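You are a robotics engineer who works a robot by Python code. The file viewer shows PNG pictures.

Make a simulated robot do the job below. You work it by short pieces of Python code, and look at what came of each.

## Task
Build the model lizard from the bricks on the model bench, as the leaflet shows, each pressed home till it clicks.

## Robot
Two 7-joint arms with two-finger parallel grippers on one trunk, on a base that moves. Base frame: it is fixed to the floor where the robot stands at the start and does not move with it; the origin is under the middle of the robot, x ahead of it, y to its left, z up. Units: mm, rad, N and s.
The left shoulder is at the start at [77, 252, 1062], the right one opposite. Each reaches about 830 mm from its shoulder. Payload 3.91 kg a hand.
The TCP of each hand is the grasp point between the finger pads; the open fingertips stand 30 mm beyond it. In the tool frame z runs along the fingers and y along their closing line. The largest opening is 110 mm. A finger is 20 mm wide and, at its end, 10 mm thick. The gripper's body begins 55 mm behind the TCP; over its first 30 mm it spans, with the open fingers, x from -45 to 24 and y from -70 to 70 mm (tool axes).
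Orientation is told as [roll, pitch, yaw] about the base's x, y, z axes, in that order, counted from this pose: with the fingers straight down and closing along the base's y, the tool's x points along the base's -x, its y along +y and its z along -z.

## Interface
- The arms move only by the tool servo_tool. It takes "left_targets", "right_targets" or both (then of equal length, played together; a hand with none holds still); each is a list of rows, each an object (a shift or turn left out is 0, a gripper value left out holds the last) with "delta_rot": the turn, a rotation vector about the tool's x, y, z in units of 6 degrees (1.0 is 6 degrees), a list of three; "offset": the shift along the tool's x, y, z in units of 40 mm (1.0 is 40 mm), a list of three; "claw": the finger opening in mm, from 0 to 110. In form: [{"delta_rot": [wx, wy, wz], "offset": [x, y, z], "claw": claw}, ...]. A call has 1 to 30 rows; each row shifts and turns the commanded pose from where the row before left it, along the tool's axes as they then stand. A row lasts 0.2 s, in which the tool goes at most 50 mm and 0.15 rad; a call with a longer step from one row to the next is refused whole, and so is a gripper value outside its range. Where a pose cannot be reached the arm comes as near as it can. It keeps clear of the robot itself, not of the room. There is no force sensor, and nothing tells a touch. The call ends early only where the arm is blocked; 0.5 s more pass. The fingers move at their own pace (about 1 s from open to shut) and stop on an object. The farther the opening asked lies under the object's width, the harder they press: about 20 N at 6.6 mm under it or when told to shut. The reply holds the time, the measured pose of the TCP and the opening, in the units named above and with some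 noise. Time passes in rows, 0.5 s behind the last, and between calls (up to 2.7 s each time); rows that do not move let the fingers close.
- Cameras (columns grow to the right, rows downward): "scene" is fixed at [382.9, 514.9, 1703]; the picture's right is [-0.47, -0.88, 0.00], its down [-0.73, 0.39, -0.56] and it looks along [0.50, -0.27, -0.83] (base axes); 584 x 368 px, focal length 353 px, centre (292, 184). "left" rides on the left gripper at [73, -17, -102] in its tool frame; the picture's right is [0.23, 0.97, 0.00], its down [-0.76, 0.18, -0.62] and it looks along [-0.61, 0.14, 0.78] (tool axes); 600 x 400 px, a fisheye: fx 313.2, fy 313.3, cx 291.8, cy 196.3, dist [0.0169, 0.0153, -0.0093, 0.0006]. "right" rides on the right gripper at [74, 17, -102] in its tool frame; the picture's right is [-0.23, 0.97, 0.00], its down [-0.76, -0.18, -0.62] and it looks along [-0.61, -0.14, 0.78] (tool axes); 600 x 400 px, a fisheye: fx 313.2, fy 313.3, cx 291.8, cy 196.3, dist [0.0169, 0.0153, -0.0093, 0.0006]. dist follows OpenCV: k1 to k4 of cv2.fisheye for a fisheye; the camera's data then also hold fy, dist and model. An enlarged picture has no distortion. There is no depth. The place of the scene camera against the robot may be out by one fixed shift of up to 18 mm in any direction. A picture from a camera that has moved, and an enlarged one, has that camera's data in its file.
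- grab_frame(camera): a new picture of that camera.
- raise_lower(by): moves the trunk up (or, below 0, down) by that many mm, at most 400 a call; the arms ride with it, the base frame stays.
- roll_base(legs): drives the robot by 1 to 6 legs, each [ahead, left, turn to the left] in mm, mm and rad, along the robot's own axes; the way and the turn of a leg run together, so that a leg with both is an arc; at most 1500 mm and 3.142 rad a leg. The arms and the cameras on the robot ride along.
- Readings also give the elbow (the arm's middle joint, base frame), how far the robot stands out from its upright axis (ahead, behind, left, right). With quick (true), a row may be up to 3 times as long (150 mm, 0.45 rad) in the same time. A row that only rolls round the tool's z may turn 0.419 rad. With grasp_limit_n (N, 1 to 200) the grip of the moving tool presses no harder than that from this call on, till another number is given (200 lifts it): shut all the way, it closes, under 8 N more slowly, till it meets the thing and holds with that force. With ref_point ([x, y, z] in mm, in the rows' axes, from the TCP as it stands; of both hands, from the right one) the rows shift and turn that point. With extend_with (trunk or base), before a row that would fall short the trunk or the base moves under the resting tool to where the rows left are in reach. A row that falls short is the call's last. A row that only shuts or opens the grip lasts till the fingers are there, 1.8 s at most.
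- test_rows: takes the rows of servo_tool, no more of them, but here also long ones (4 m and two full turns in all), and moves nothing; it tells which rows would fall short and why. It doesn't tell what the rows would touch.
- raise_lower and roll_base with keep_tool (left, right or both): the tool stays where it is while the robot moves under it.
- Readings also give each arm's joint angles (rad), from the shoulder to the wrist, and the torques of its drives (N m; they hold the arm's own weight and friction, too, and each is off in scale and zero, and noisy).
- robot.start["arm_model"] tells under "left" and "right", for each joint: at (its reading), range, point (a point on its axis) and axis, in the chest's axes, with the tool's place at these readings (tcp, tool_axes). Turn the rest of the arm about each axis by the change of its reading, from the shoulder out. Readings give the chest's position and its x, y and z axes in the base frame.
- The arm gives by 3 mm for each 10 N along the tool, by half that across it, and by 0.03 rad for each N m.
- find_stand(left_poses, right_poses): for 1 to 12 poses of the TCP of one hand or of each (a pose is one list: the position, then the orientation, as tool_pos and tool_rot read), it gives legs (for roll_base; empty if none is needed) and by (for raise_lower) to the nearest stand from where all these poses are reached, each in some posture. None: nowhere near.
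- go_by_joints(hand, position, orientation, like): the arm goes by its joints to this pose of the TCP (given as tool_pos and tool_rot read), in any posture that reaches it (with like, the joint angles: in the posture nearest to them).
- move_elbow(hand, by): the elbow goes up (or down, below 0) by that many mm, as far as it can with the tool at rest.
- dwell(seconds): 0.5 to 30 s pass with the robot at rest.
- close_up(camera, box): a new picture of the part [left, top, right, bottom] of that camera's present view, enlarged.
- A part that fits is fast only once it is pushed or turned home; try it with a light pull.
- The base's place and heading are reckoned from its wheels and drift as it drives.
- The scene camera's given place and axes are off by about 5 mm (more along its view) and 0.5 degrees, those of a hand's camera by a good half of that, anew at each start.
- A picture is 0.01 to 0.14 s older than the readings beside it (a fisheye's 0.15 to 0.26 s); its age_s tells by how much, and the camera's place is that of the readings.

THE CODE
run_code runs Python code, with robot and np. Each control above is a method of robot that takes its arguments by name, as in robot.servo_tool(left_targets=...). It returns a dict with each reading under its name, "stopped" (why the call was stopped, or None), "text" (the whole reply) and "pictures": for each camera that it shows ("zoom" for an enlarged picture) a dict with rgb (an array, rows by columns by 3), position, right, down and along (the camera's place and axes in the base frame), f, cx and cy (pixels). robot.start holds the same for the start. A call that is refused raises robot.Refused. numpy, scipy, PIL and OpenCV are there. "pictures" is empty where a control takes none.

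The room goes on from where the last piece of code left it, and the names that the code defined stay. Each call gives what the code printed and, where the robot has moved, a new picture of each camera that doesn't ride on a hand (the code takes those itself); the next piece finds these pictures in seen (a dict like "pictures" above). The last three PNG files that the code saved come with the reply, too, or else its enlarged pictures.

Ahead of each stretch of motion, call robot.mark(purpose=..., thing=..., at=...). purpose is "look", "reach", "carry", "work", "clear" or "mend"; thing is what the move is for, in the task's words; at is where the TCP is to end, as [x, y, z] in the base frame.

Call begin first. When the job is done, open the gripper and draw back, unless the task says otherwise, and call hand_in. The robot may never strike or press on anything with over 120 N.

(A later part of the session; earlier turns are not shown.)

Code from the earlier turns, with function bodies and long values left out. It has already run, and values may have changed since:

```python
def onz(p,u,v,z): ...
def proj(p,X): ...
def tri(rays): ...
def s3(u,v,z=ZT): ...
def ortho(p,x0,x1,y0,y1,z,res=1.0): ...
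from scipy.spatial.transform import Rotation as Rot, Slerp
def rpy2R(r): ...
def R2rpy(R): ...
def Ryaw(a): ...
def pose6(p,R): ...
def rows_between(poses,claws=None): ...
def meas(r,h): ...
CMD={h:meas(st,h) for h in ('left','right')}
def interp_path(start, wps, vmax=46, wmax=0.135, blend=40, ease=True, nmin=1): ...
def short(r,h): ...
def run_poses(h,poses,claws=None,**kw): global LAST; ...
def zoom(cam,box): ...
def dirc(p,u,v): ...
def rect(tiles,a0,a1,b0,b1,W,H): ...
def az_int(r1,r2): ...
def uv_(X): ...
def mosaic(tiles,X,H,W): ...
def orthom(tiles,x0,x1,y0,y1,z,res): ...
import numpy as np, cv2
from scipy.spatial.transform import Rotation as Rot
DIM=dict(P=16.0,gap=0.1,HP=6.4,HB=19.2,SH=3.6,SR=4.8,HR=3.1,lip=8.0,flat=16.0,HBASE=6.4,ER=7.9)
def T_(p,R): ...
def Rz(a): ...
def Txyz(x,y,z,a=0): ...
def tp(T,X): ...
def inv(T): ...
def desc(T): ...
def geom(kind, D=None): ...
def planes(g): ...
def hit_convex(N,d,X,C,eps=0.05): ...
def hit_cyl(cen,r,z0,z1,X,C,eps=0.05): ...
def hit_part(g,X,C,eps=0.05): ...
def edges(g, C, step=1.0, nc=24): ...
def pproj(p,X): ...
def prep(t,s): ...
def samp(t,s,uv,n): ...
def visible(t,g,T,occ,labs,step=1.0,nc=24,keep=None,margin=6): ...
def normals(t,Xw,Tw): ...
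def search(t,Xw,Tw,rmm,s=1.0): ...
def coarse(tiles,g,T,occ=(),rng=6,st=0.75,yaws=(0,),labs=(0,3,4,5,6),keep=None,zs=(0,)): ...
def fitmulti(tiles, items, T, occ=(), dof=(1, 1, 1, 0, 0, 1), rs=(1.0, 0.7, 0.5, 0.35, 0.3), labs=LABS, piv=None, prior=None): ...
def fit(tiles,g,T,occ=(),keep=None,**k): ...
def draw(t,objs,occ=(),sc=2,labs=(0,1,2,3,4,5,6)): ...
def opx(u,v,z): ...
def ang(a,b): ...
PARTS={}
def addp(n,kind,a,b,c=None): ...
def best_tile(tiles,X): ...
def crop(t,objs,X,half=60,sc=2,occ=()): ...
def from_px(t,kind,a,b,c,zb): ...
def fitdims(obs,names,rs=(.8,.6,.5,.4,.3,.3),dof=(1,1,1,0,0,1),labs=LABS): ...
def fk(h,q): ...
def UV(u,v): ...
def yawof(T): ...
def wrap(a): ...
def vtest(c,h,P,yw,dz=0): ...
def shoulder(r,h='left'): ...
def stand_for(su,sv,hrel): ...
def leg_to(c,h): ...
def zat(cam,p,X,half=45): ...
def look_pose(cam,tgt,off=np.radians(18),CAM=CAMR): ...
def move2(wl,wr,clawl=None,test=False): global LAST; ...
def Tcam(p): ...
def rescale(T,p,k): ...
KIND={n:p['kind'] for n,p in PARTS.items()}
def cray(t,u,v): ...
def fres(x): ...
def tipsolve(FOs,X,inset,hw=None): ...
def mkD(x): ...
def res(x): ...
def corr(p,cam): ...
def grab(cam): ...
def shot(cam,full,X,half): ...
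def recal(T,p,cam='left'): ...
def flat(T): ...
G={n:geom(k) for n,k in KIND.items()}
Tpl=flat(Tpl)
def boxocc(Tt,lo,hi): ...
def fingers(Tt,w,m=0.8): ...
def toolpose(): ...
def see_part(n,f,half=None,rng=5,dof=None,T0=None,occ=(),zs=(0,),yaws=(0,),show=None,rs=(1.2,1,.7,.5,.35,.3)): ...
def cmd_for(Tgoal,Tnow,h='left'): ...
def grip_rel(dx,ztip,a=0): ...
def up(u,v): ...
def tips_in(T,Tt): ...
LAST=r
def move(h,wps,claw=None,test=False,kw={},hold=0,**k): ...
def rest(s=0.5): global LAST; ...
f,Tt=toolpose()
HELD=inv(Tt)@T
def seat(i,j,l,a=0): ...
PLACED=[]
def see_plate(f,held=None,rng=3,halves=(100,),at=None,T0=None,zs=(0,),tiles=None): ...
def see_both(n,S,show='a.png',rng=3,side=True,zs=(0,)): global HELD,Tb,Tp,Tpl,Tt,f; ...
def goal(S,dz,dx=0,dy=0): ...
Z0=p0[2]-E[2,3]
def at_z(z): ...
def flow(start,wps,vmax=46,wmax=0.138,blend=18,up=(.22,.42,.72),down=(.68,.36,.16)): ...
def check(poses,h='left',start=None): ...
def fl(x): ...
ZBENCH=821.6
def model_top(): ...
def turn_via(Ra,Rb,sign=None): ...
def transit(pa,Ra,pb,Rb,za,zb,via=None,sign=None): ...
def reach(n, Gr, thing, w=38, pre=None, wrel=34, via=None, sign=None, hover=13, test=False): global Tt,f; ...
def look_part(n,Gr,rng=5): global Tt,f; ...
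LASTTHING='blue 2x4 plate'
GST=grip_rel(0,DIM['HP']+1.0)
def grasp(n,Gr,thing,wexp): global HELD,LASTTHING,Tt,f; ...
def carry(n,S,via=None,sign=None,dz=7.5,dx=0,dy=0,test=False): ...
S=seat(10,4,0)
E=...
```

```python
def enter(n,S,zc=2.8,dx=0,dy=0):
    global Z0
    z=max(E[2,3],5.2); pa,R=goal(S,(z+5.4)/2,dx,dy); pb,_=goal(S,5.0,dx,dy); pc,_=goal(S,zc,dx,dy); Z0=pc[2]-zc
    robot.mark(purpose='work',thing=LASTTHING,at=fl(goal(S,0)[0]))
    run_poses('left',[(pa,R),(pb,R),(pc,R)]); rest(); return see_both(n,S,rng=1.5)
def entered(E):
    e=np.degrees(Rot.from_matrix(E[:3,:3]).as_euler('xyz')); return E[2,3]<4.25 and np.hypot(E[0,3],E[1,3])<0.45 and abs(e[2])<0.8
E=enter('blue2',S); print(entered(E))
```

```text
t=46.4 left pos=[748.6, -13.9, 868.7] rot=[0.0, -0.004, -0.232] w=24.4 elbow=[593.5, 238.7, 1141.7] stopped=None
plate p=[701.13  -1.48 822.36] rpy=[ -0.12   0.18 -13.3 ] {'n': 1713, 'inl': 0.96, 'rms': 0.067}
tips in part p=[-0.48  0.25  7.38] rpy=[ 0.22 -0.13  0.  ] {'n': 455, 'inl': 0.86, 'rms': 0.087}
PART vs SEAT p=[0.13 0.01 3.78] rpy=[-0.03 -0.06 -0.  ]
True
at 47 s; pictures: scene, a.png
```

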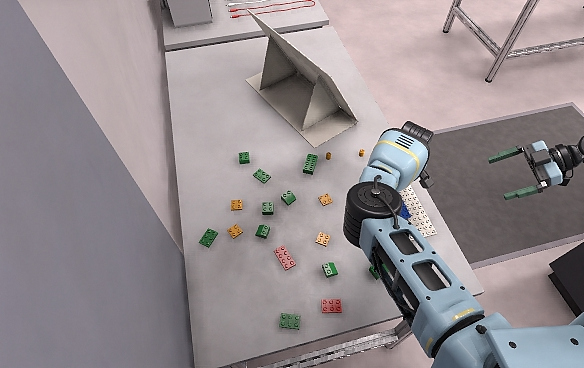

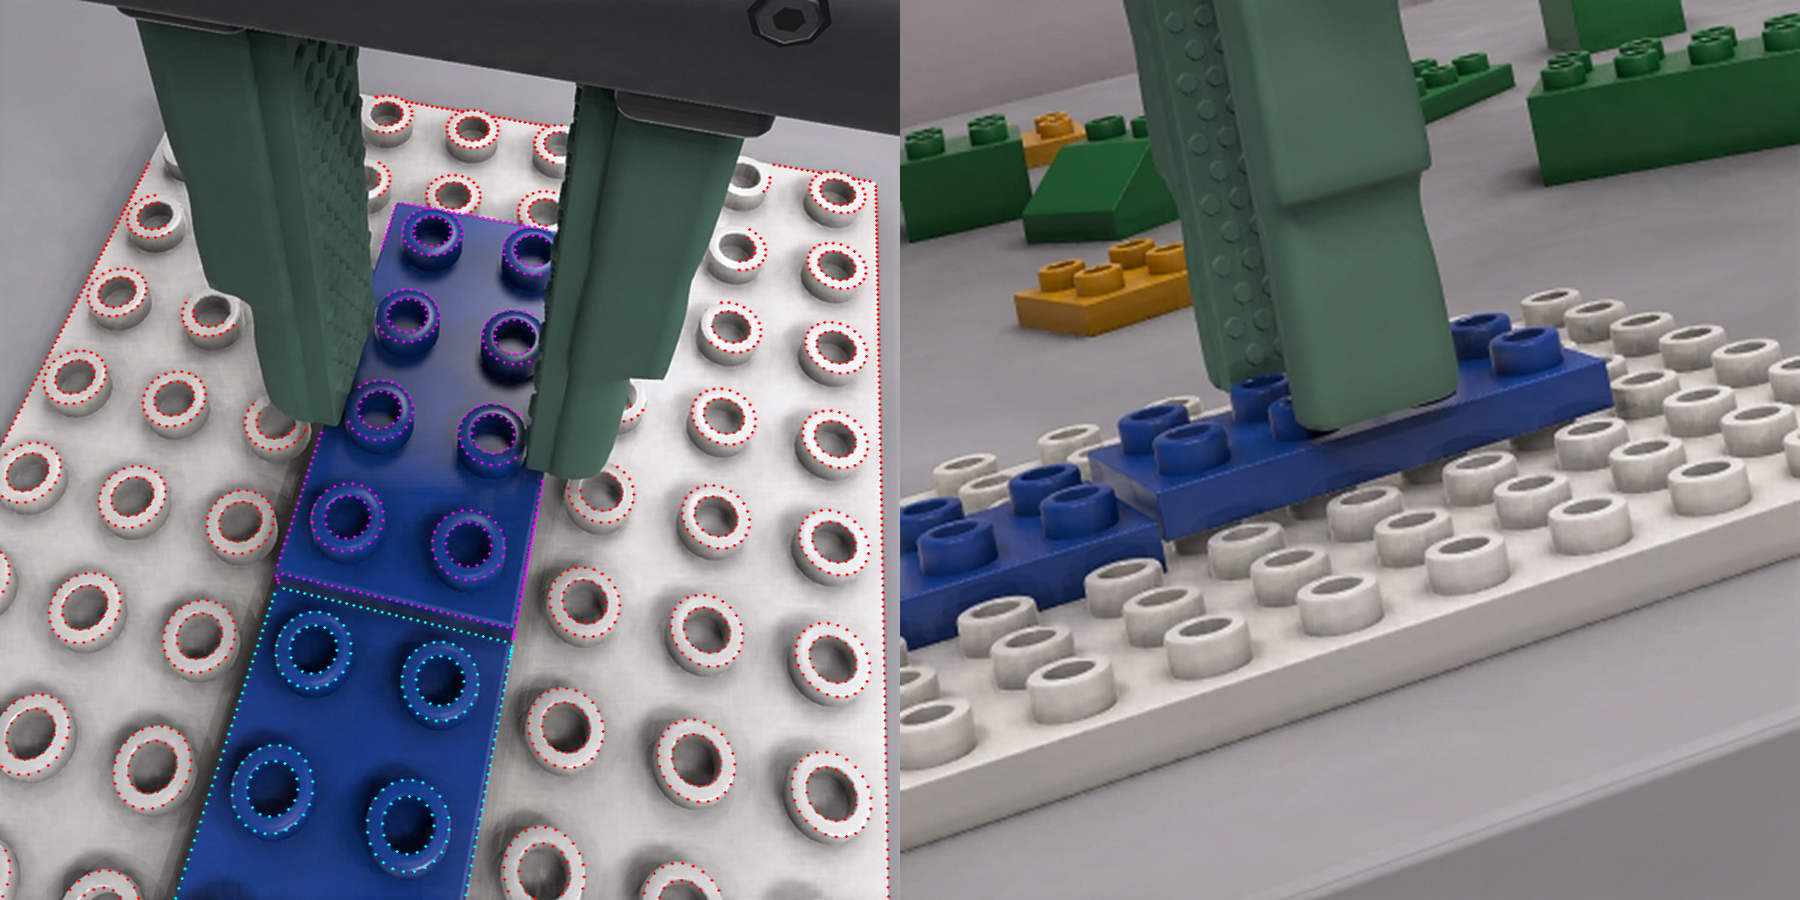

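```python
def home(E,lim=0.85):
    e=np.degrees(Rot.from_matrix(E[:3,:3]).as_euler('xyz')); return E[2,3]<lim and np.hypot(E[0,3],E[1,3])<0.4 and np.abs(e).max()<0.5
def press(n,S,over=13,h0=None,show='b.png'):
    global ZT_,HELD,Z0,E
    d0=HELD[2,3]; z=CMD['left'][0][2]; zs=np.linspace(z,Z0-over,5)[1:]
    robot.mark(purpose='work',thing=LASTTHING,at=fl(at_z(Z0)[0]))
    run_poses('left',[at_z(q) for q in zs]); rest()
    E=see_both(n,S,rng=1.5,zs=(0,1.2,2.4),show=show); print('torques',LAST['left_joint torques'])
    Z0=Z0-(d0-HELD[2,3]); return E
def pull(n,S,up=1.3):
    global ZT_,E
    ZT_=Z0+0.5; z=CMD['left'][0][2]
    robot.mark(purpose='work',thing=LASTTHING,at=fl(at_z(ZT_+up)[0]))
    run_poses('left',[at_z((z+ZT_)/2),at_z(ZT_+up)]); rest(); E=see_both(n,S,rng=1.5); return E
E=press('blue2',S)
if home(E): E=pull('blue2',S); print(home(E))
```

```text
t=48.0 left pos=[748.3, -13.3, 863.0] rot=[0.002, -0.006, -0.232] w=24.5 elbow=[589.0, 235.8, 1141.8] stopped=None
plate p=[701.64  -1.84 822.85] rpy=[ -0.15   0.12 -13.33] {'n': 1476, 'inl': 0.96, 'rms': 0.066}
tips in part p=[0.01 0.27 5.16] rpy=[ 0.3  -0.34  0.06] {'n': 455, 'inl': 0.84, 'rms': 0.08}
PART vs SEAT p=[ 0.06 -0.04  0.3 ] rpy=[-0.03  0.04  0.  ]
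torques [11.27, -0.67, 2.32, -0.26, -0.09, 1.4, 0.14]
t=49.4 left pos=[748.6, -13.1, 865.5] rot=[0.0, -0.006, -0.234] w=24.4 elbow=[590.2, 242.7, 1142.0] stopped=None
plate p=[702.22  -2.82 825.52] rpy=[  0.02   0.63 -13.39] {'n': 1528, 'inl': 0.69, 'rms': 0.086}
tips in part p=[0.02 0.26 5.08] rpy=[ 0.21 -0.34  0.05] {'n': 453, 'inl': 0.82, 'rms': 0.078}
PART vs SEAT p=[ 0.11 -0.04  0.79] rpy=[-0.29 -0.63 -0.07]
False
at 50 s; pictures: scene, b.png, a.png
```

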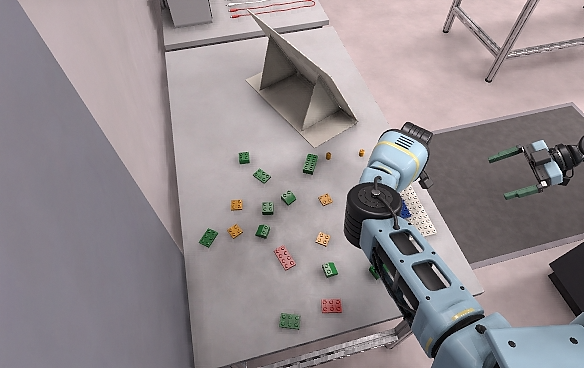

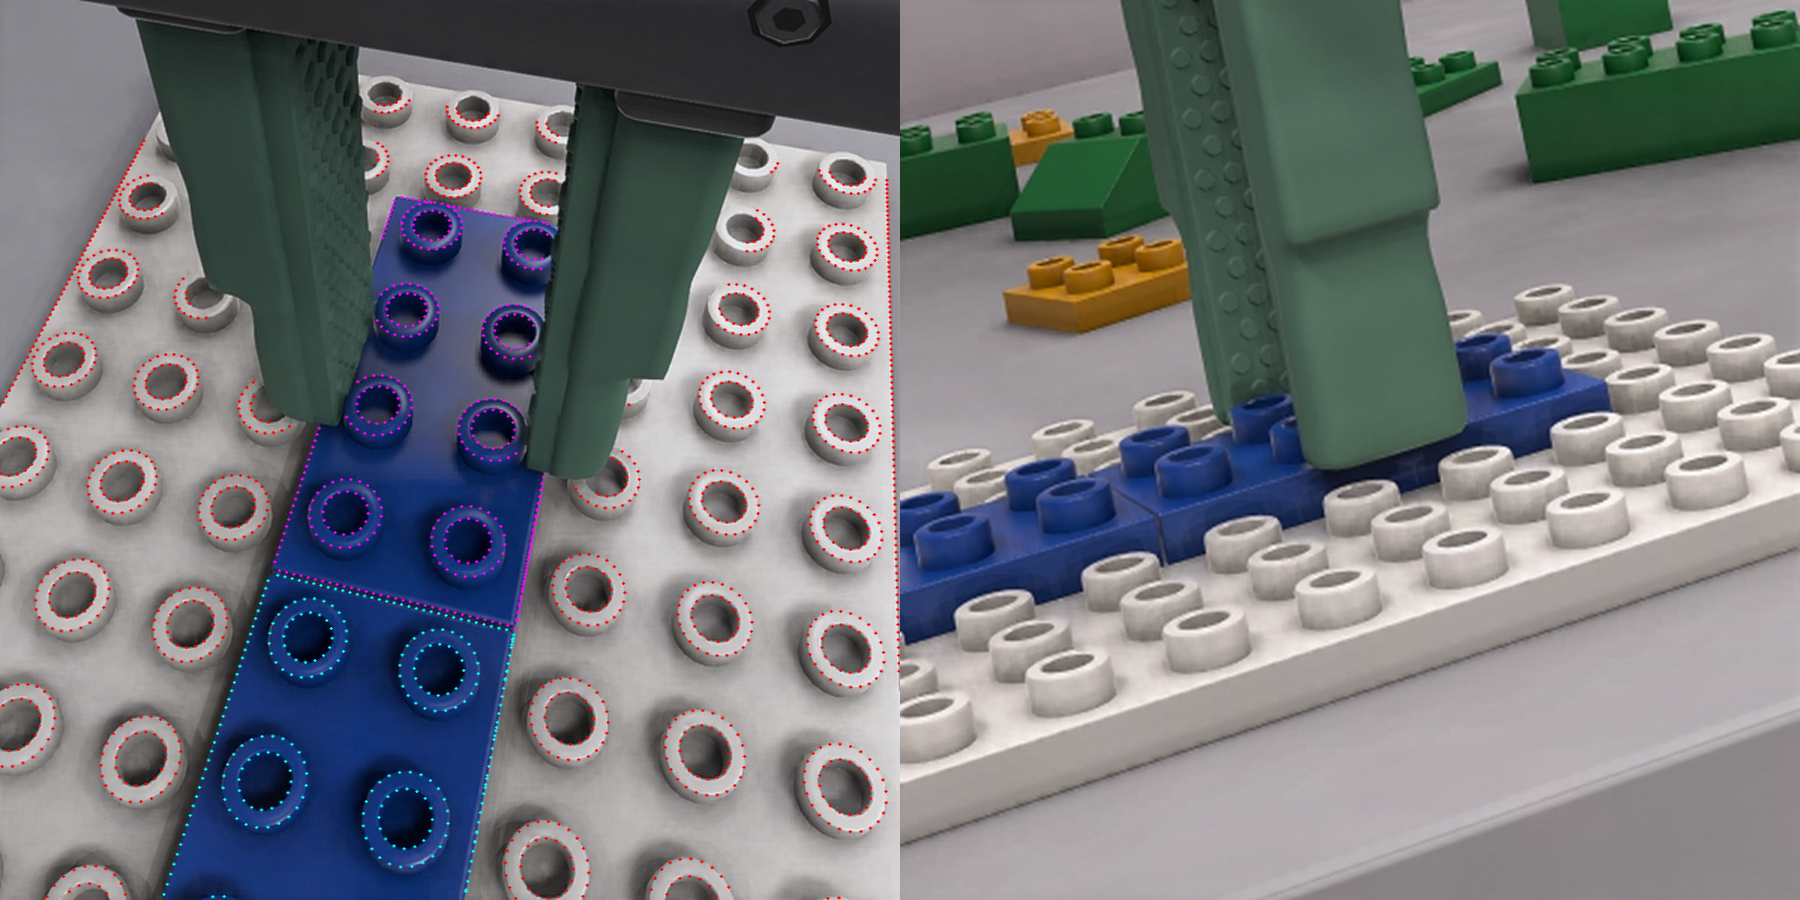

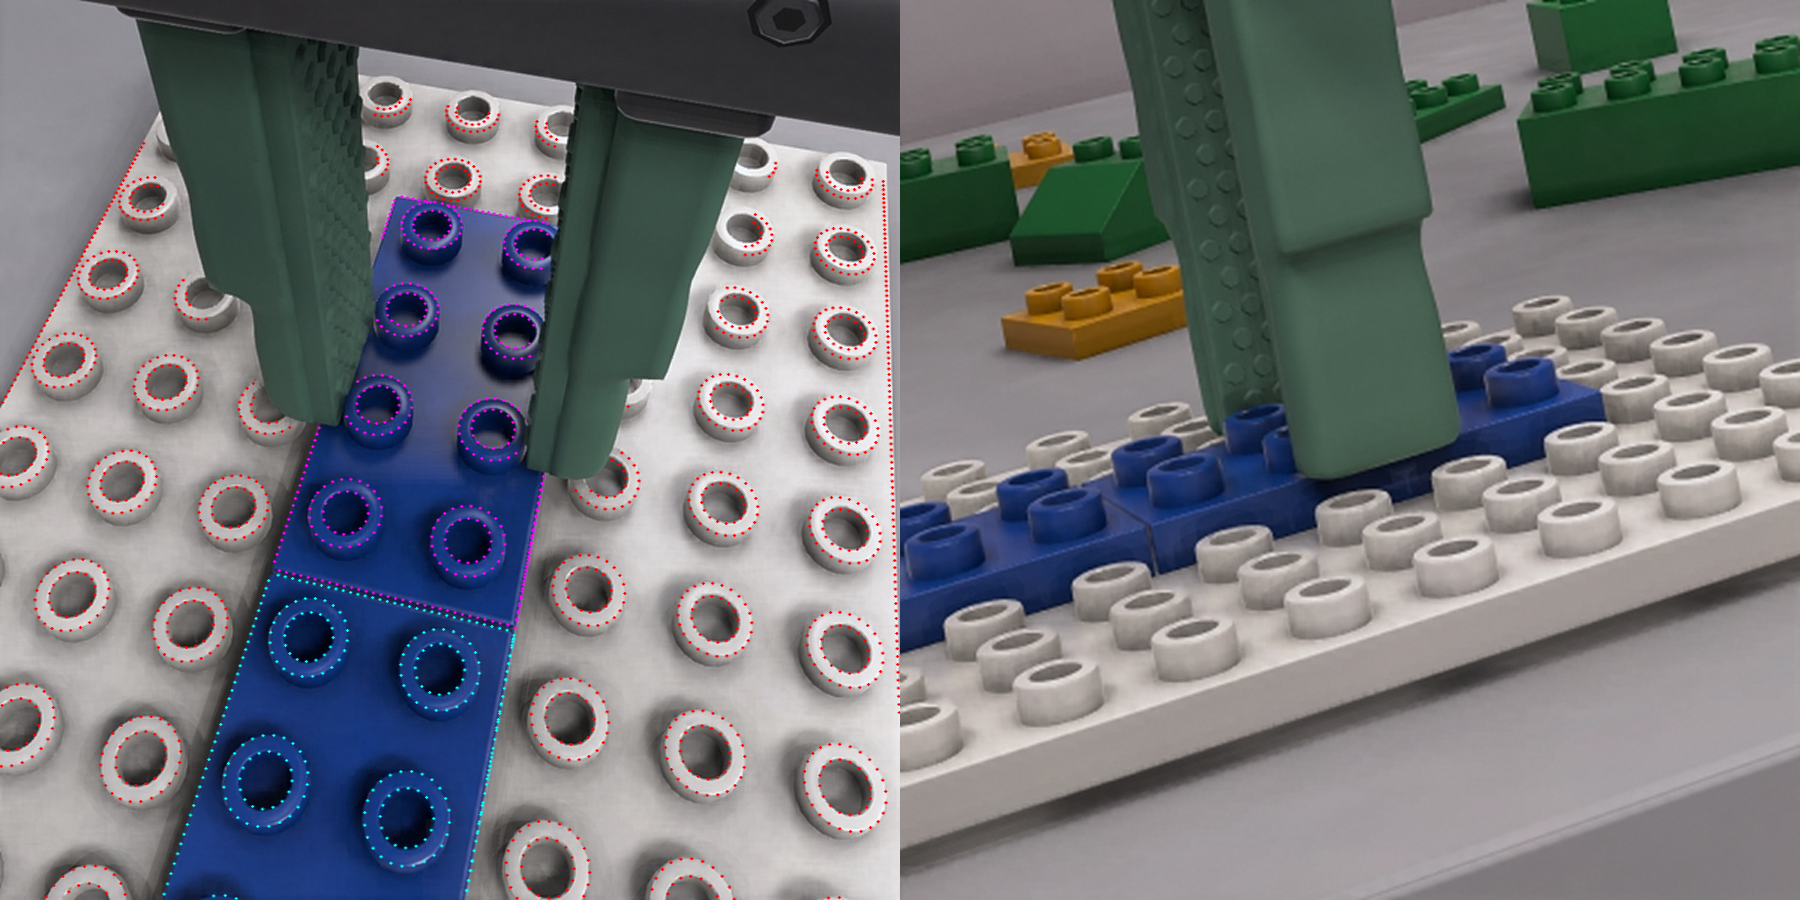

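```python
def pull(n,S,up=1.1):
    global ZT_,E,Tpl
    ZT_=Z0-0.3; z=CMD['left'][0][2]; keep=Tpl.copy()
    robot.mark(purpose='work',thing=LASTTHING,at=fl(at_z(ZT_+up)[0]))
    run_poses('left',[at_z((z+ZT_)/2),at_z(ZT_+up)]); rest()
    f_,Tt_=toolpose(); Tpl=Tt_@HELD@inv(S@E); E=see_both(n,S,rng=1.2); Tpl[2,3]=ZBENCH; return E
f_,Tt_=toolpose(); Tpl=Tt_@HELD@inv(S@Txyz(0,0,.3)); E=see_both('blue2',S,rng=1.2,show=None); Tpl[2,3]=ZBENCH; print(home(E))
def done(n,S): PLACED.append((n,S@Txyz(0,0,0.3)))
if home(E):
    done('blue2',S); ZT_=Z0-0.3
    GS3=grip_rel(7.3,DIM['HP']+0.6); GST=grip_rel(0,DIM['HP']+0.6)
    ok=reach('red23',GS3,'red 2x3 plate',pre=ZT_-0.4)
```

```text
plate p=[702.35  -2.85 825.36] rpy=[ -0.33  -0.04 -13.47] {'n': 1475, 'inl': 0.96, 'rms': 0.066}
tips in part p=[0.02 0.29 5.12] rpy=[ 0.26 -0.37  0.05] {'n': 458, 'inl': 0.83, 'rms': 0.08}
PART vs SEAT p=[ 0.05 -0.04  0.35] rpy=[0.01 0.07 0.01]
True
t=50.9 left pos=[747.9, -13.5, 864.0] rot=[0.001, -0.007, -0.232] w=34.0 elbow=[588.0, 238.8, 1136.9] stopped=None
t=54.0 left pos=[551.4, 324.1, 872.5] rot=[-0.001, -0.002, 1.104] w=37.6 elbow=[447.1, 570.1, 1216.5] stopped=None
elbow uv [-101.  611.] q [1.162, 1.536, -1.621, 2.25, 1.094, -1.084, 2.386]
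red23 p=[551.43 317.89 822.29] rpy=[ 0.    0.   63.16] {'n': 419, 'inl': 0.98, 'rms': 0.056} moved [3.5 0.5 0.7]
tips in part p=[ 7.08  4.01 20.49] rpy=[-0.16  0.    0.08]
at 55 s; pictures: scene, a.png
```

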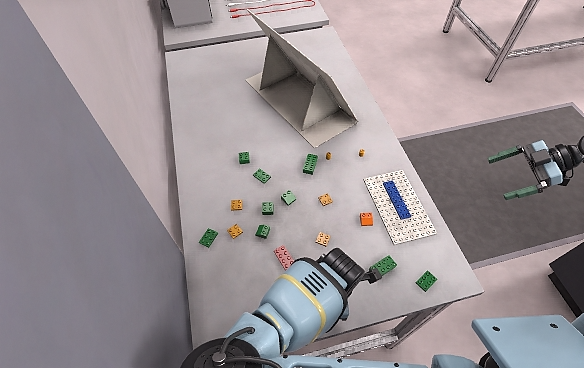

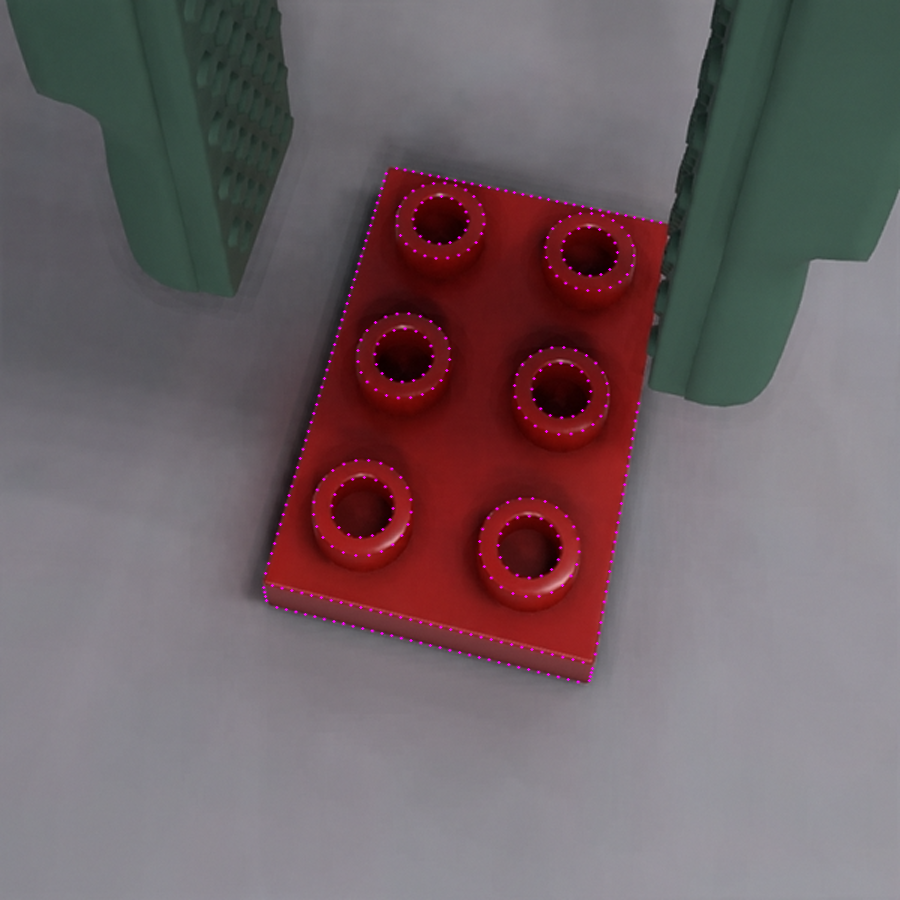

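```python
S=seat(7.5,4,1)
if grasp('red23',GS3,'red 2x3 plate',24.7):
    E=carry('red23',S,dz=8.5)
    if np.hypot(E[0,3],E[1,3])<4 and E[2,3]>5: E=enter('red23',S); print(entered(E))
```

```text
t=56.0 left pos=[554.9, 321.6, 857.7] rot=[0.006, -0.001, 1.106] w=25.0 elbow=[456.5, 564.9, 1208.2] stopped=None
tips in part p=[6.87 0.22 6.46] rpy=[ 0.44 -0.12  0.02] {'n': 387, 'inl': 0.97, 'rms': 0.054}
t=59.2 left pos=[716.5, -8.4, 877.0] rot=[0.003, 0.0, -0.242] w=25.0 elbow=[595.0, 261.7, 1146.9] stopped=None
q [1.468, 0.45, -1.587, 1.222, 1.351, -1.337, 1.007]
plate p=[701.4   -2.31 823.  ] rpy=[ -0.05   0.08 -13.5 ] {'n': 1853, 'inl': 0.95, 'rms': 0.07}
tips in part p=[6.98 0.27 6.27] rpy=[0.39 0.02 0.07] {'n': 387, 'inl': 0.88, 'rms': 0.076}
PART vs SEAT p=[ 1.85 -0.72  7.2 ] rpy=[-0.06 -0.05 -0.37]
t=60.6 left pos=[716.6, -7.1, 874.2] rot=[0.004, -0.003, -0.232] w=25.0 elbow=[595.3, 263.6, 1143.8] stopped=None
plate p=[701.63  -3.99 822.72] rpy=[ -0.17   0.03 -13.51] {'n': 1825, 'inl': 0.94, 'rms': 0.07}
tips in part p=[6.9  0.27 6.51] rpy=[ 0.32 -0.07  0.04] {'n': 387, 'inl': 0.86, 'rms': 0.073}
PART vs SEAT p=[0.01 0.02 3.87] rpy=[0.01 0.03 0.12]
True
at 61 s; pictures: scene, b.png, a.png
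```

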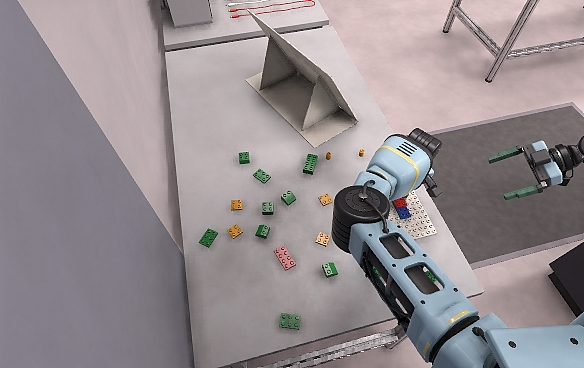

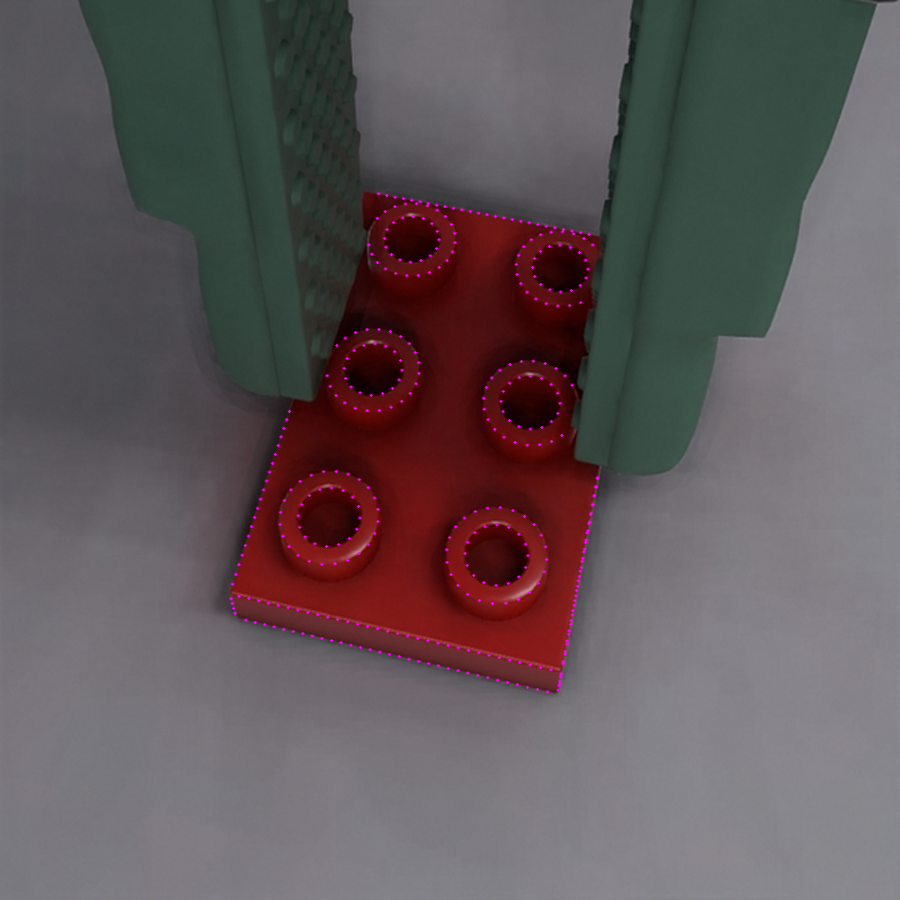

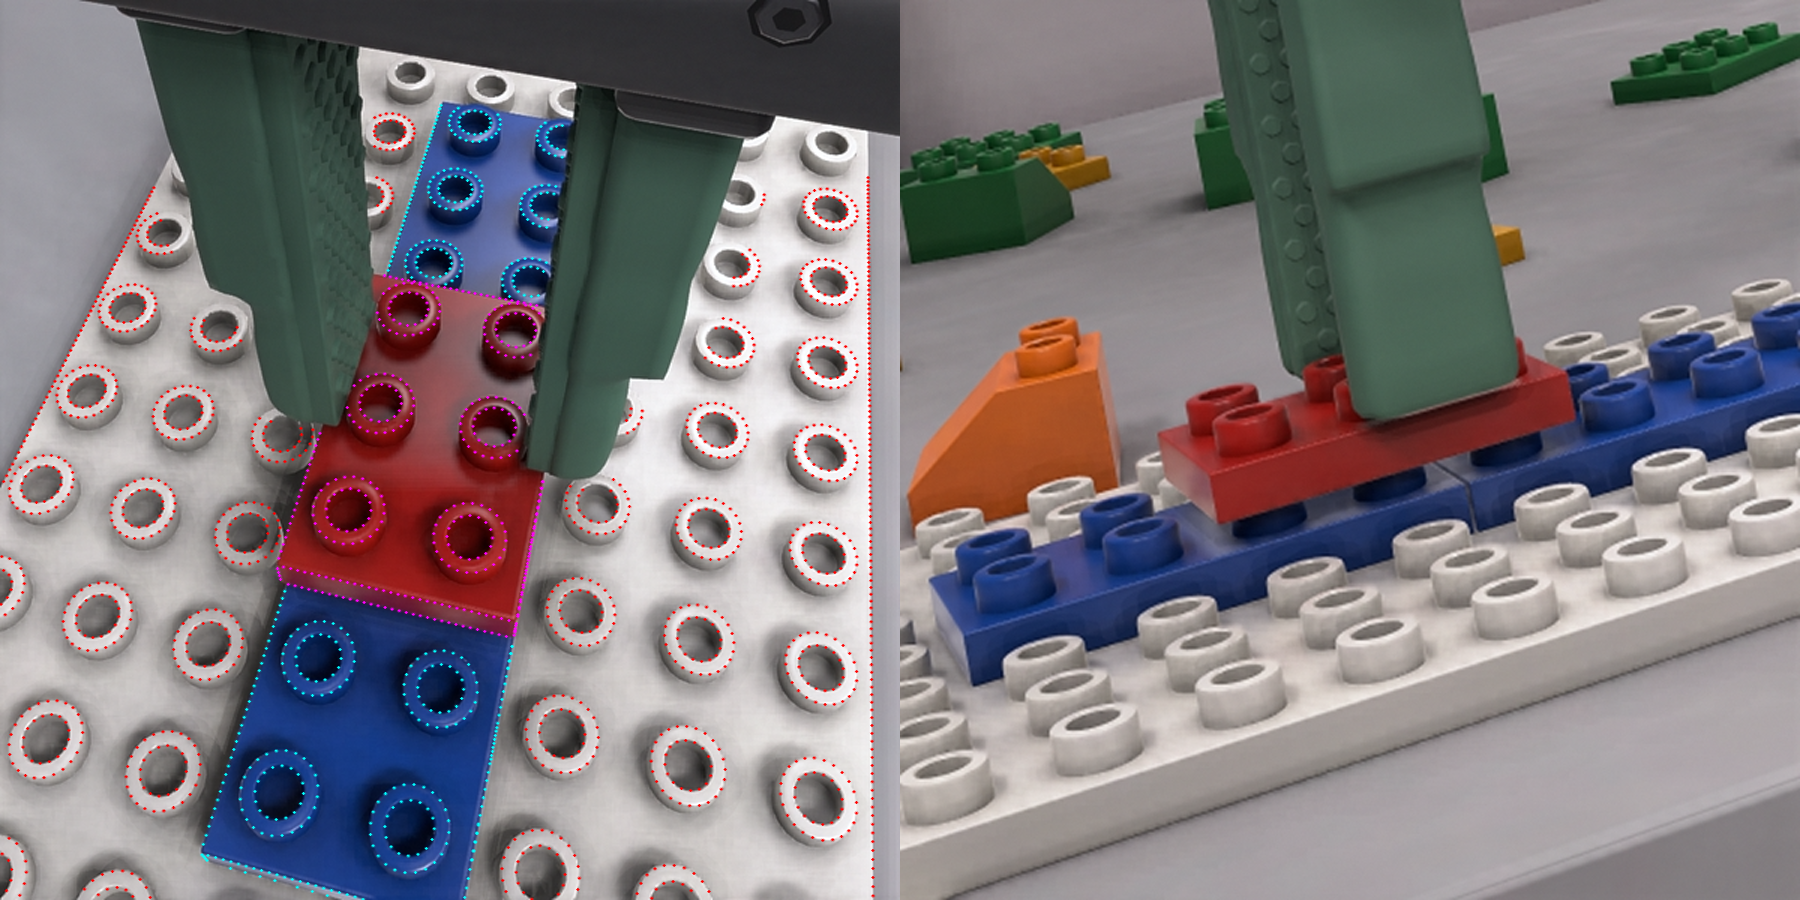

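```python
E=press('red23',S,over=11.5)
if home(E): E=pull('red23',S); print(home(E))
```

```text
t=62.0 left pos=[717.4, -7.5, 871.3] rot=[0.0, -0.007, -0.233] w=25.0 elbow=[589.2, 264.0, 1142.8] stopped=None
plate p=[701.97  -3.38 824.41] rpy=[ -0.16   0.15 -13.51] {'n': 1791, 'inl': 0.92, 'rms': 0.069}
tips in part p=[7.15 0.22 5.61] rpy=[ 0.25 -3.9   0.12] {'n': 385, 'inl': 0.91, 'rms': 0.082}
PART vs SEAT p=[-0.06  0.01  2.02] rpy=[-0.08  3.61  0.08]
torques [8.05, 1.07, 1.3, -1.08, -0.11, 0.74, 0.22]
at 63 s; pictures: scene, b.png
```

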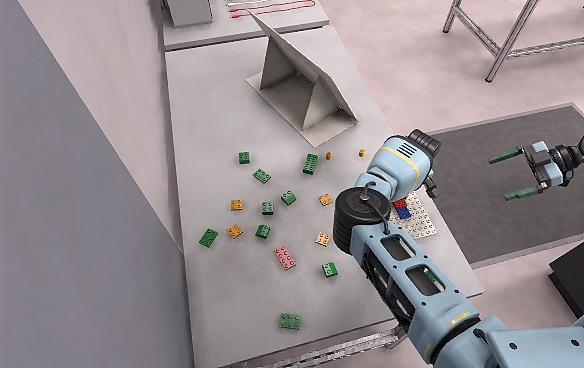

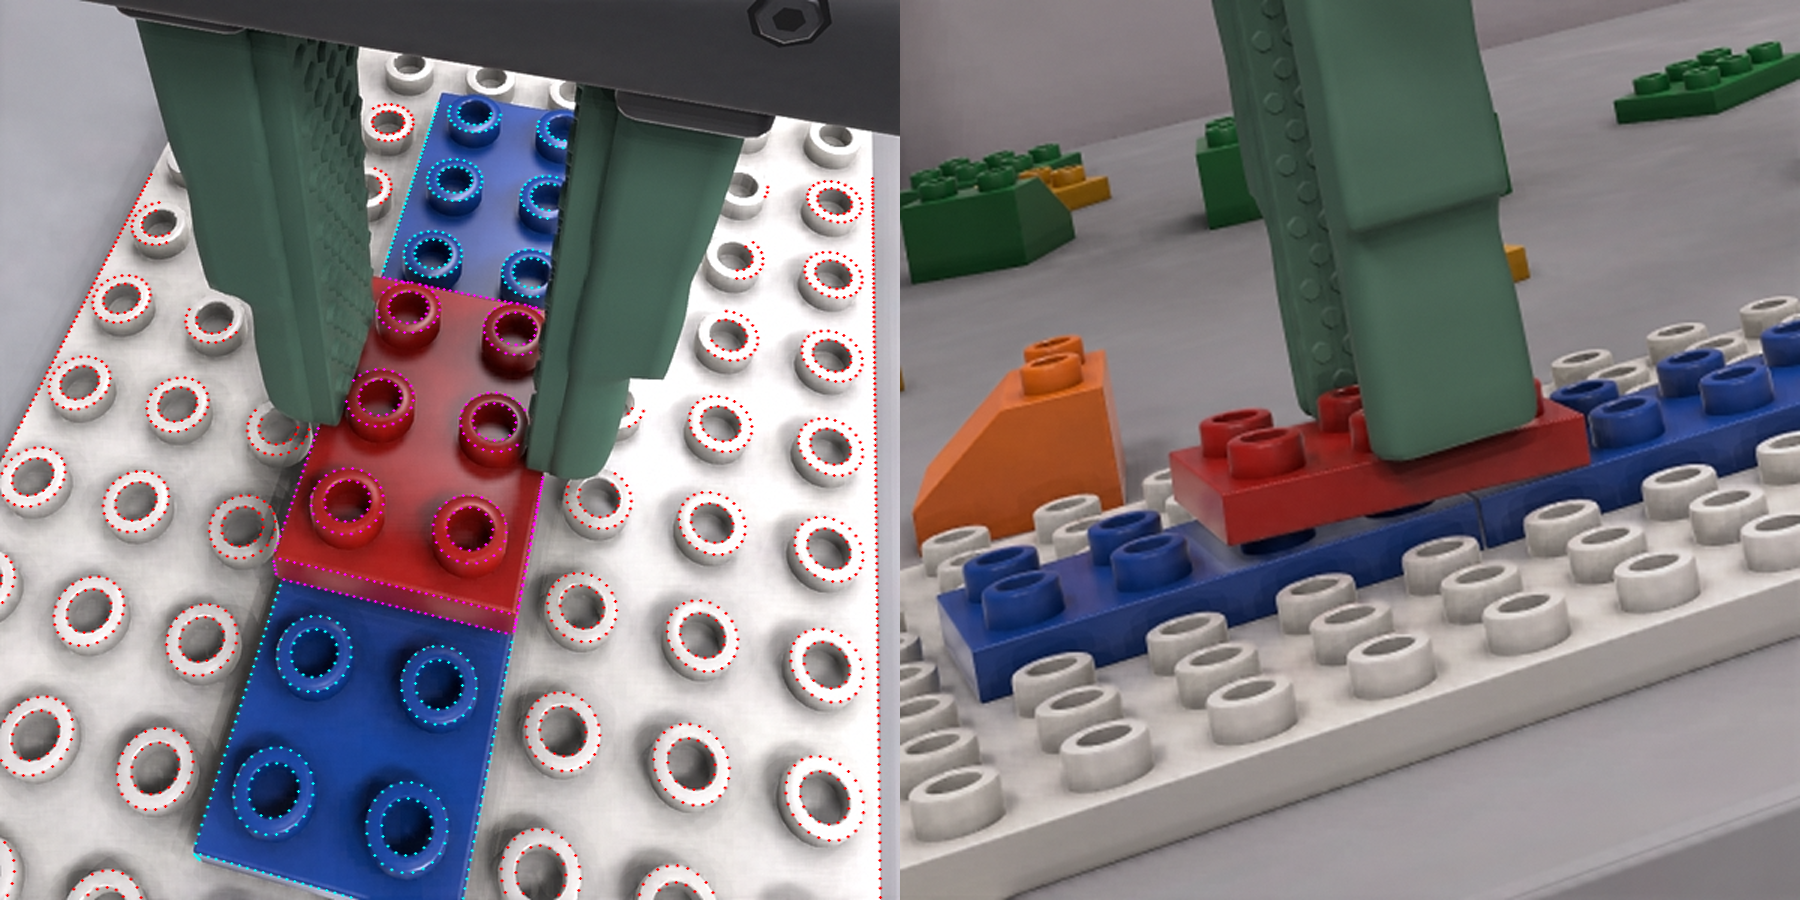

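```python
p,R=CMD['left']; ax=(Tb@S)[:3,0]*[1,1,0]
pa=np.r_[p[:2],Z0+2.0]; pb=pa+[0,0,2.0]-ax*14.3
robot.mark(purpose='mend',thing='red 2x3 plate',at=fl(pb))
run_poses('left',[((p+pa)/2,R),(pa,R),(pa,R),(pa+[0,0,2]-ax*3,R),(pb,R)],[None,None,29.5,None,None]); rest()
f,Tt=toolpose(); HELD=inv(Tt)@Tb@S@E; E=see_both('red23',S,rng=1.5)
```

```text
t=64.2 left pos=[703.4, -3.0, 873.8] rot=[0.002, 0.0, -0.23] w=29.5 elbow=[592.9, 272.8, 1145.5] stopped=None
plate p=[702.07  -3.83 822.32] rpy=[ -0.09   0.08 -13.38] {'n': 1860, 'inl': 0.94, 'rms': 0.07}
tips in part p=[-7.32  1.84  8.  ] rpy=[ 0.18 -3.62  0.14] {'n': 383, 'inl': 0.91, 'rms': 0.085}
PART vs SEAT p=[0.06 0.01 1.71] rpy=[0.11 3.63 0.01]
at 65 s; pictures: scene, a.png
```

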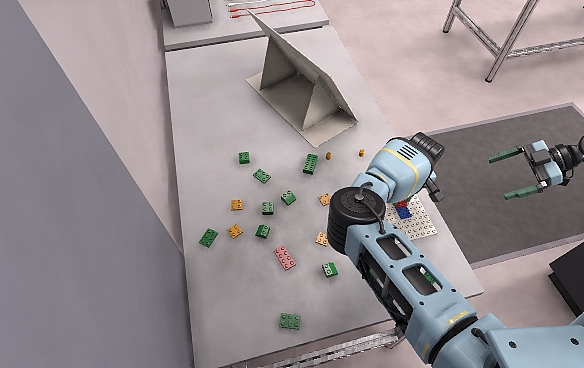

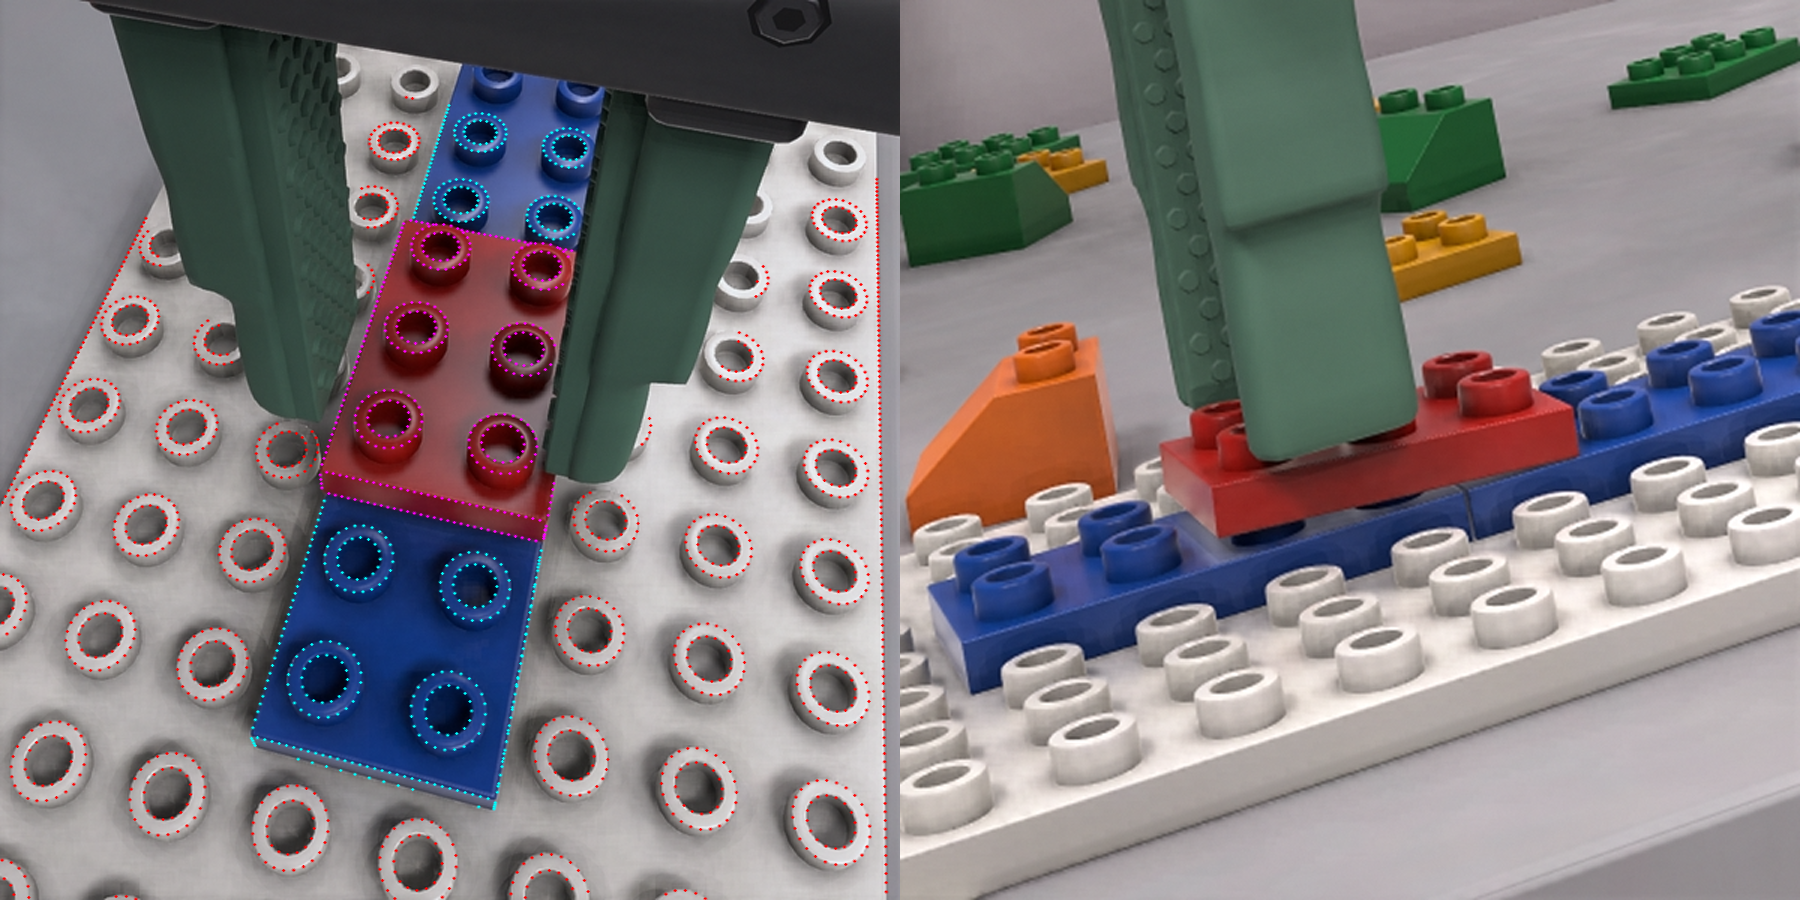

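```python
ti=tips_in(Tp,Tt); p,R=CMD['left']; Sw=Tb@S
p1=p-Sw[:3,1]*(ti[1,3]-0.27)
tipz=tp(inv(Sw)@Tt,[0,0,30])[2]; print(tipz)
Z0=p1[2]-(tipz-5.9)
robot.mark(purpose='work',thing='red 2x3 plate',at=fl(np.r_[p1[:2],Z0]))
run_poses('left',[(p1,R),(p1,R),(p1,R)],[None,None,0])
run_poses('left',[at_z(Z0),at_z(Z0-4),at_z(Z0-7.5)]); rest()
HELD=inv(grip_rel(-7.3,5.6)); E=see_both('red23',S,rng=1.5,zs=(-1,0,1)); print(LAST['left_joint torques'])
```

```text
10.162788354101743
t=65.6 left pos=[702.3, -5.5, 872.2] rot=[0.002, 0.001, -0.23] w=25.0 elbow=[594.9, 272.2, 1142.2] stopped=None
t=66.5 left pos=[702.6, -5.6, 868.6] rot=[0.003, 0.0, -0.23] w=25.1 elbow=[595.8, 270.8, 1142.6] stopped=None
plate p=[702.54  -3.83 822.5 ] rpy=[ -0.17   0.07 -13.4 ] {'n': 1776, 'inl': 0.95, 'rms': 0.067}
tips in part p=[-7.23  0.19  5.66] rpy=[ 0.38 -0.07  0.13] {'n': 337, 'inl': 0.89, 'rms': 0.082}
PART vs SEAT p=[0.04 0.03 0.47] rpy=[ 0.   -0.02  0.03]
[11.99, -0.1, 3.56, 0.06, -0.18, 1.38, -0.01]
at 67 s; pictures: scene, a.png
```

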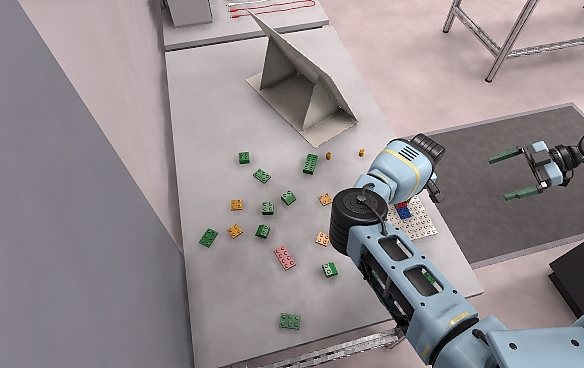

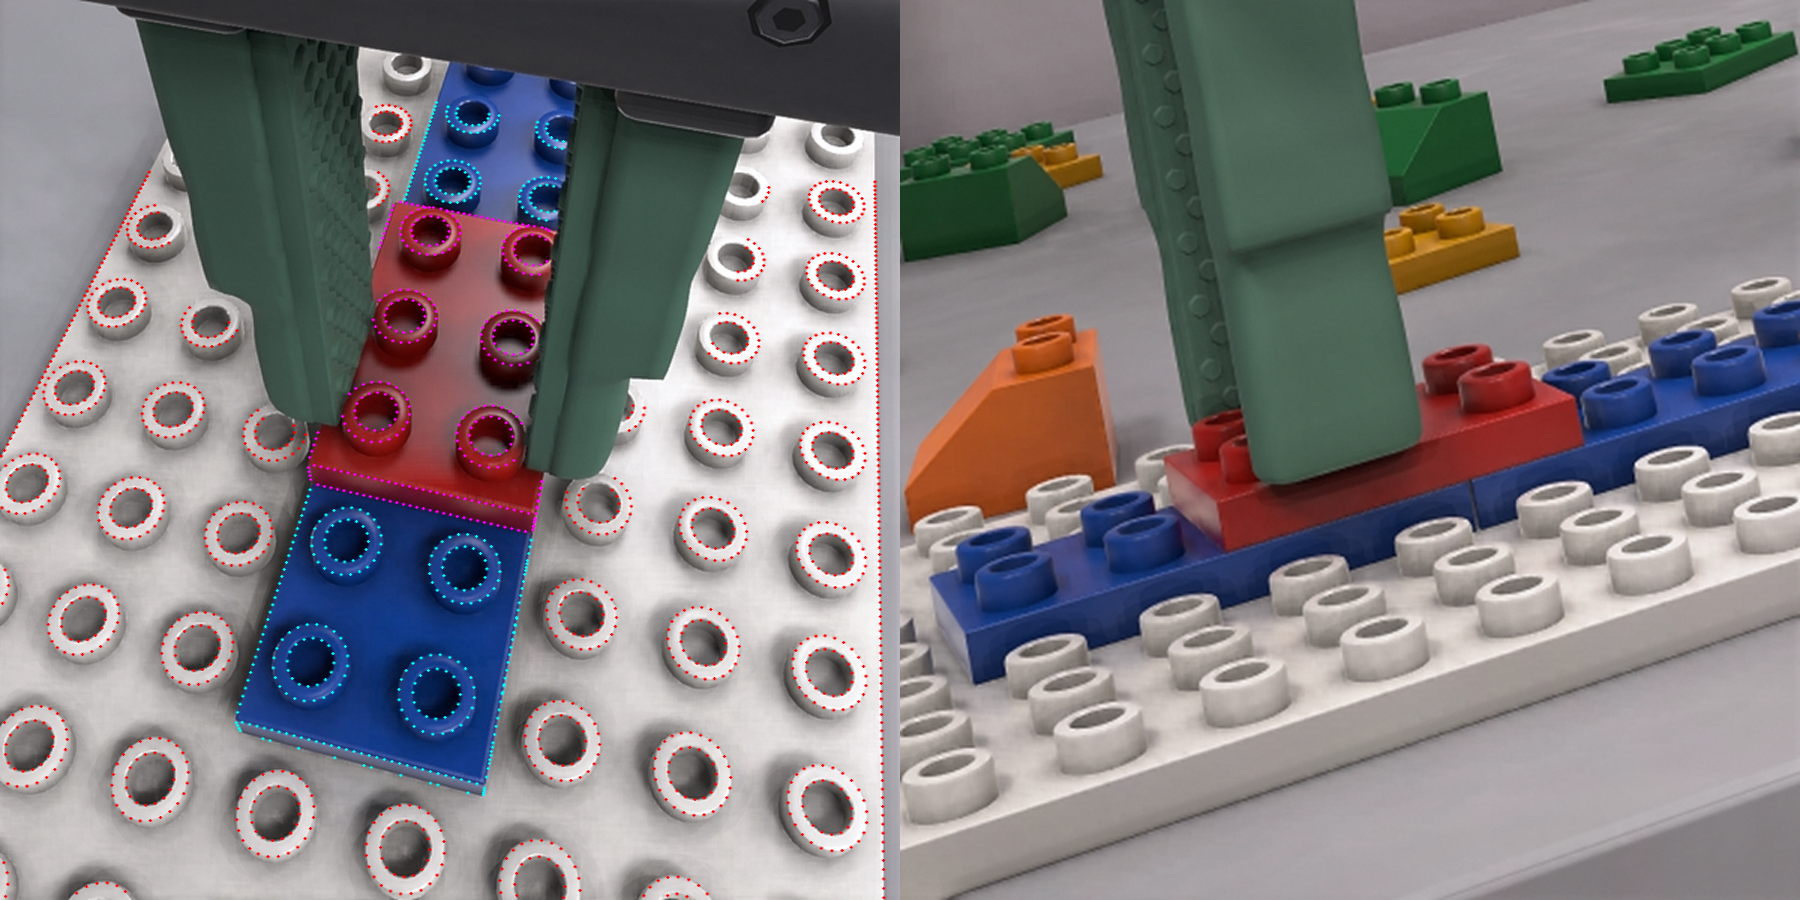

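```python
Z0=Z0+0.2
E=pull('red23',S); print(home(E))
if home(E): done('red23',S)
def virt(c,h,wps):
    x,y,th=LAST['robot x, y, heading']; M=Txyz(x,y,0,th)@inv(Txyz(c[0],c[1],0,h))
    ps_=[CMD['left']]
    for P,yw in wps:
        tgt=(tp(M,P),Ryaw(yw+th-h)); ps_.append(tgt)
    t=robot.test_rows(left_targets=rows_between(ps_))['text']
    return 'ok' if 'every row' in t else t[t.find(':')+1:][:220]
def around(S_,P0,P1,rmin):
    Sx=UV(*S_); a=np.array(P0[:2])-Sx; b=np.array(P1[:2])-Sx; t=np.clip(-(a@(b-a))/((b-a)@(b-a)),0,1); m=a+t*(b-a)
    if 0<t<1 and np.linalg.norm(m)<rmin: return Sx+m/np.linalg.norm(m)*rmin
    return (np.array(P0[:2])+np.array(P1[:2]))/2
Pp=Tpl[:3,3]+[0,0,80]
for S_,hr in [((-70,315),-45),((-75,315),-50),((-85,320),-42)]:
    c,h=stand_for(*S_,hr); print('stand',S_,hr,uv_(c),np.linalg.norm(uv_(c)-[25,48]).round())
    for n in ('gp3','gp4','gp2','gp1','y2','g24a','g24b','gs3'):
        T=PARTS[n]['T']; P=np.r_[T[:2,3],ZBENCH+36+(13 if n in('g24a','g24b','gs3') else 0)]; out=[]
        y0=wrap(2*(yawof(T)-np.radians(10)))/2+np.radians(10); v=around(S_,Pp,P,250); yp=np.radians(-13)
        print(' ',n,np.linalg.norm(P[:2]-UV(*S_)).round(),np.degrees(y0).round(),virt(c,h,[(Pp,yp),(np.r_[v,900],(yp+y0)/2),(np.r_[P[:2],898],y0),(P,y0)]))
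```

```text
t=68.4 left pos=[702.9, -5.7, 868.6] rot=[0.003, 0.0, -0.23] w=25.0 elbow=[592.4, 270.3, 1140.5] stopped=None
plate p=[702.8   -3.97 822.57] rpy=[ -0.18   0.06 -13.39] {'n': 1777, 'inl': 0.94, 'rms': 0.067}
tips in part p=[-7.24  0.22  5.65] rpy=[ 0.43 -0.07  0.14] {'n': 337, 'inl': 0.88, 'rms': 0.081}
PART vs SEAT p=[0.04 0.03 0.49] rpy=[-0.05  0.    0.01]
True
stand (-70, 315) -45 [-263.  152.] 306.0
  gp3 215.0 55.0 ok
  gp4 219.0 -78.0 ok
  gp2 516.0 -54.0 ok
  gp1 575.0 22.0 ok
  y2 534.0 -24.0 ok
  g24a 556.0 -44.0 ok
  g24b 206.0 93.0  row 3 (row 3: joint 6, 7 at its end (1 is at the shoulder); short by 14.0 mm and 0.14 rad; another posture of the arm reaches the last pose; with extend_with the robot looks for a place from which the rows are in reach)
  gs3 220.0 81.0 ok
stand (-75, 315) -50 [-282.  169.] 330.0
  gp3 218.0 55.0 ok
  gp4 222.0 -78.0 ok
  gp2 519.0 -54.0 ok
  gp1 580.0 22.0 ok
  y2 538.0 -24.0 ok
  g24a 561.0 -44.0 ok
  g24b 211.0 93.0  row 3 (row 3: joint 6, 7 at its end (1 is at the shoulder); short by 13.0 mm and 0.122 rad; another posture of the arm reaches the last pose; with extend_with the robot looks for a place from which the rows are in reach
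  gs3 225.0 81.0 ok
stand (-85, 320) -42 [-269.  147.] 310.0
  gp3 220.0 55.0 ok
  gp4 232.0 -78.0 ok
  gp2 524.0 -54.0 ok
  gp1 588.0 22.0 ok
  y2 545.0 -24.0 ok
  g24a 571.0 -44.0 ok
  g24b 222.0 93.0  row 3 (row 3: joint 6, 7 at its end (1 is at the shoulder); short by 13.0 mm and 0.122 rad; another posture of the arm reaches the last pose; with extend_with the robot looks for a place from which the rows are in reach
  gs3 234.0 81.0 ok
at 69 s; pictures: scene, a.png
```

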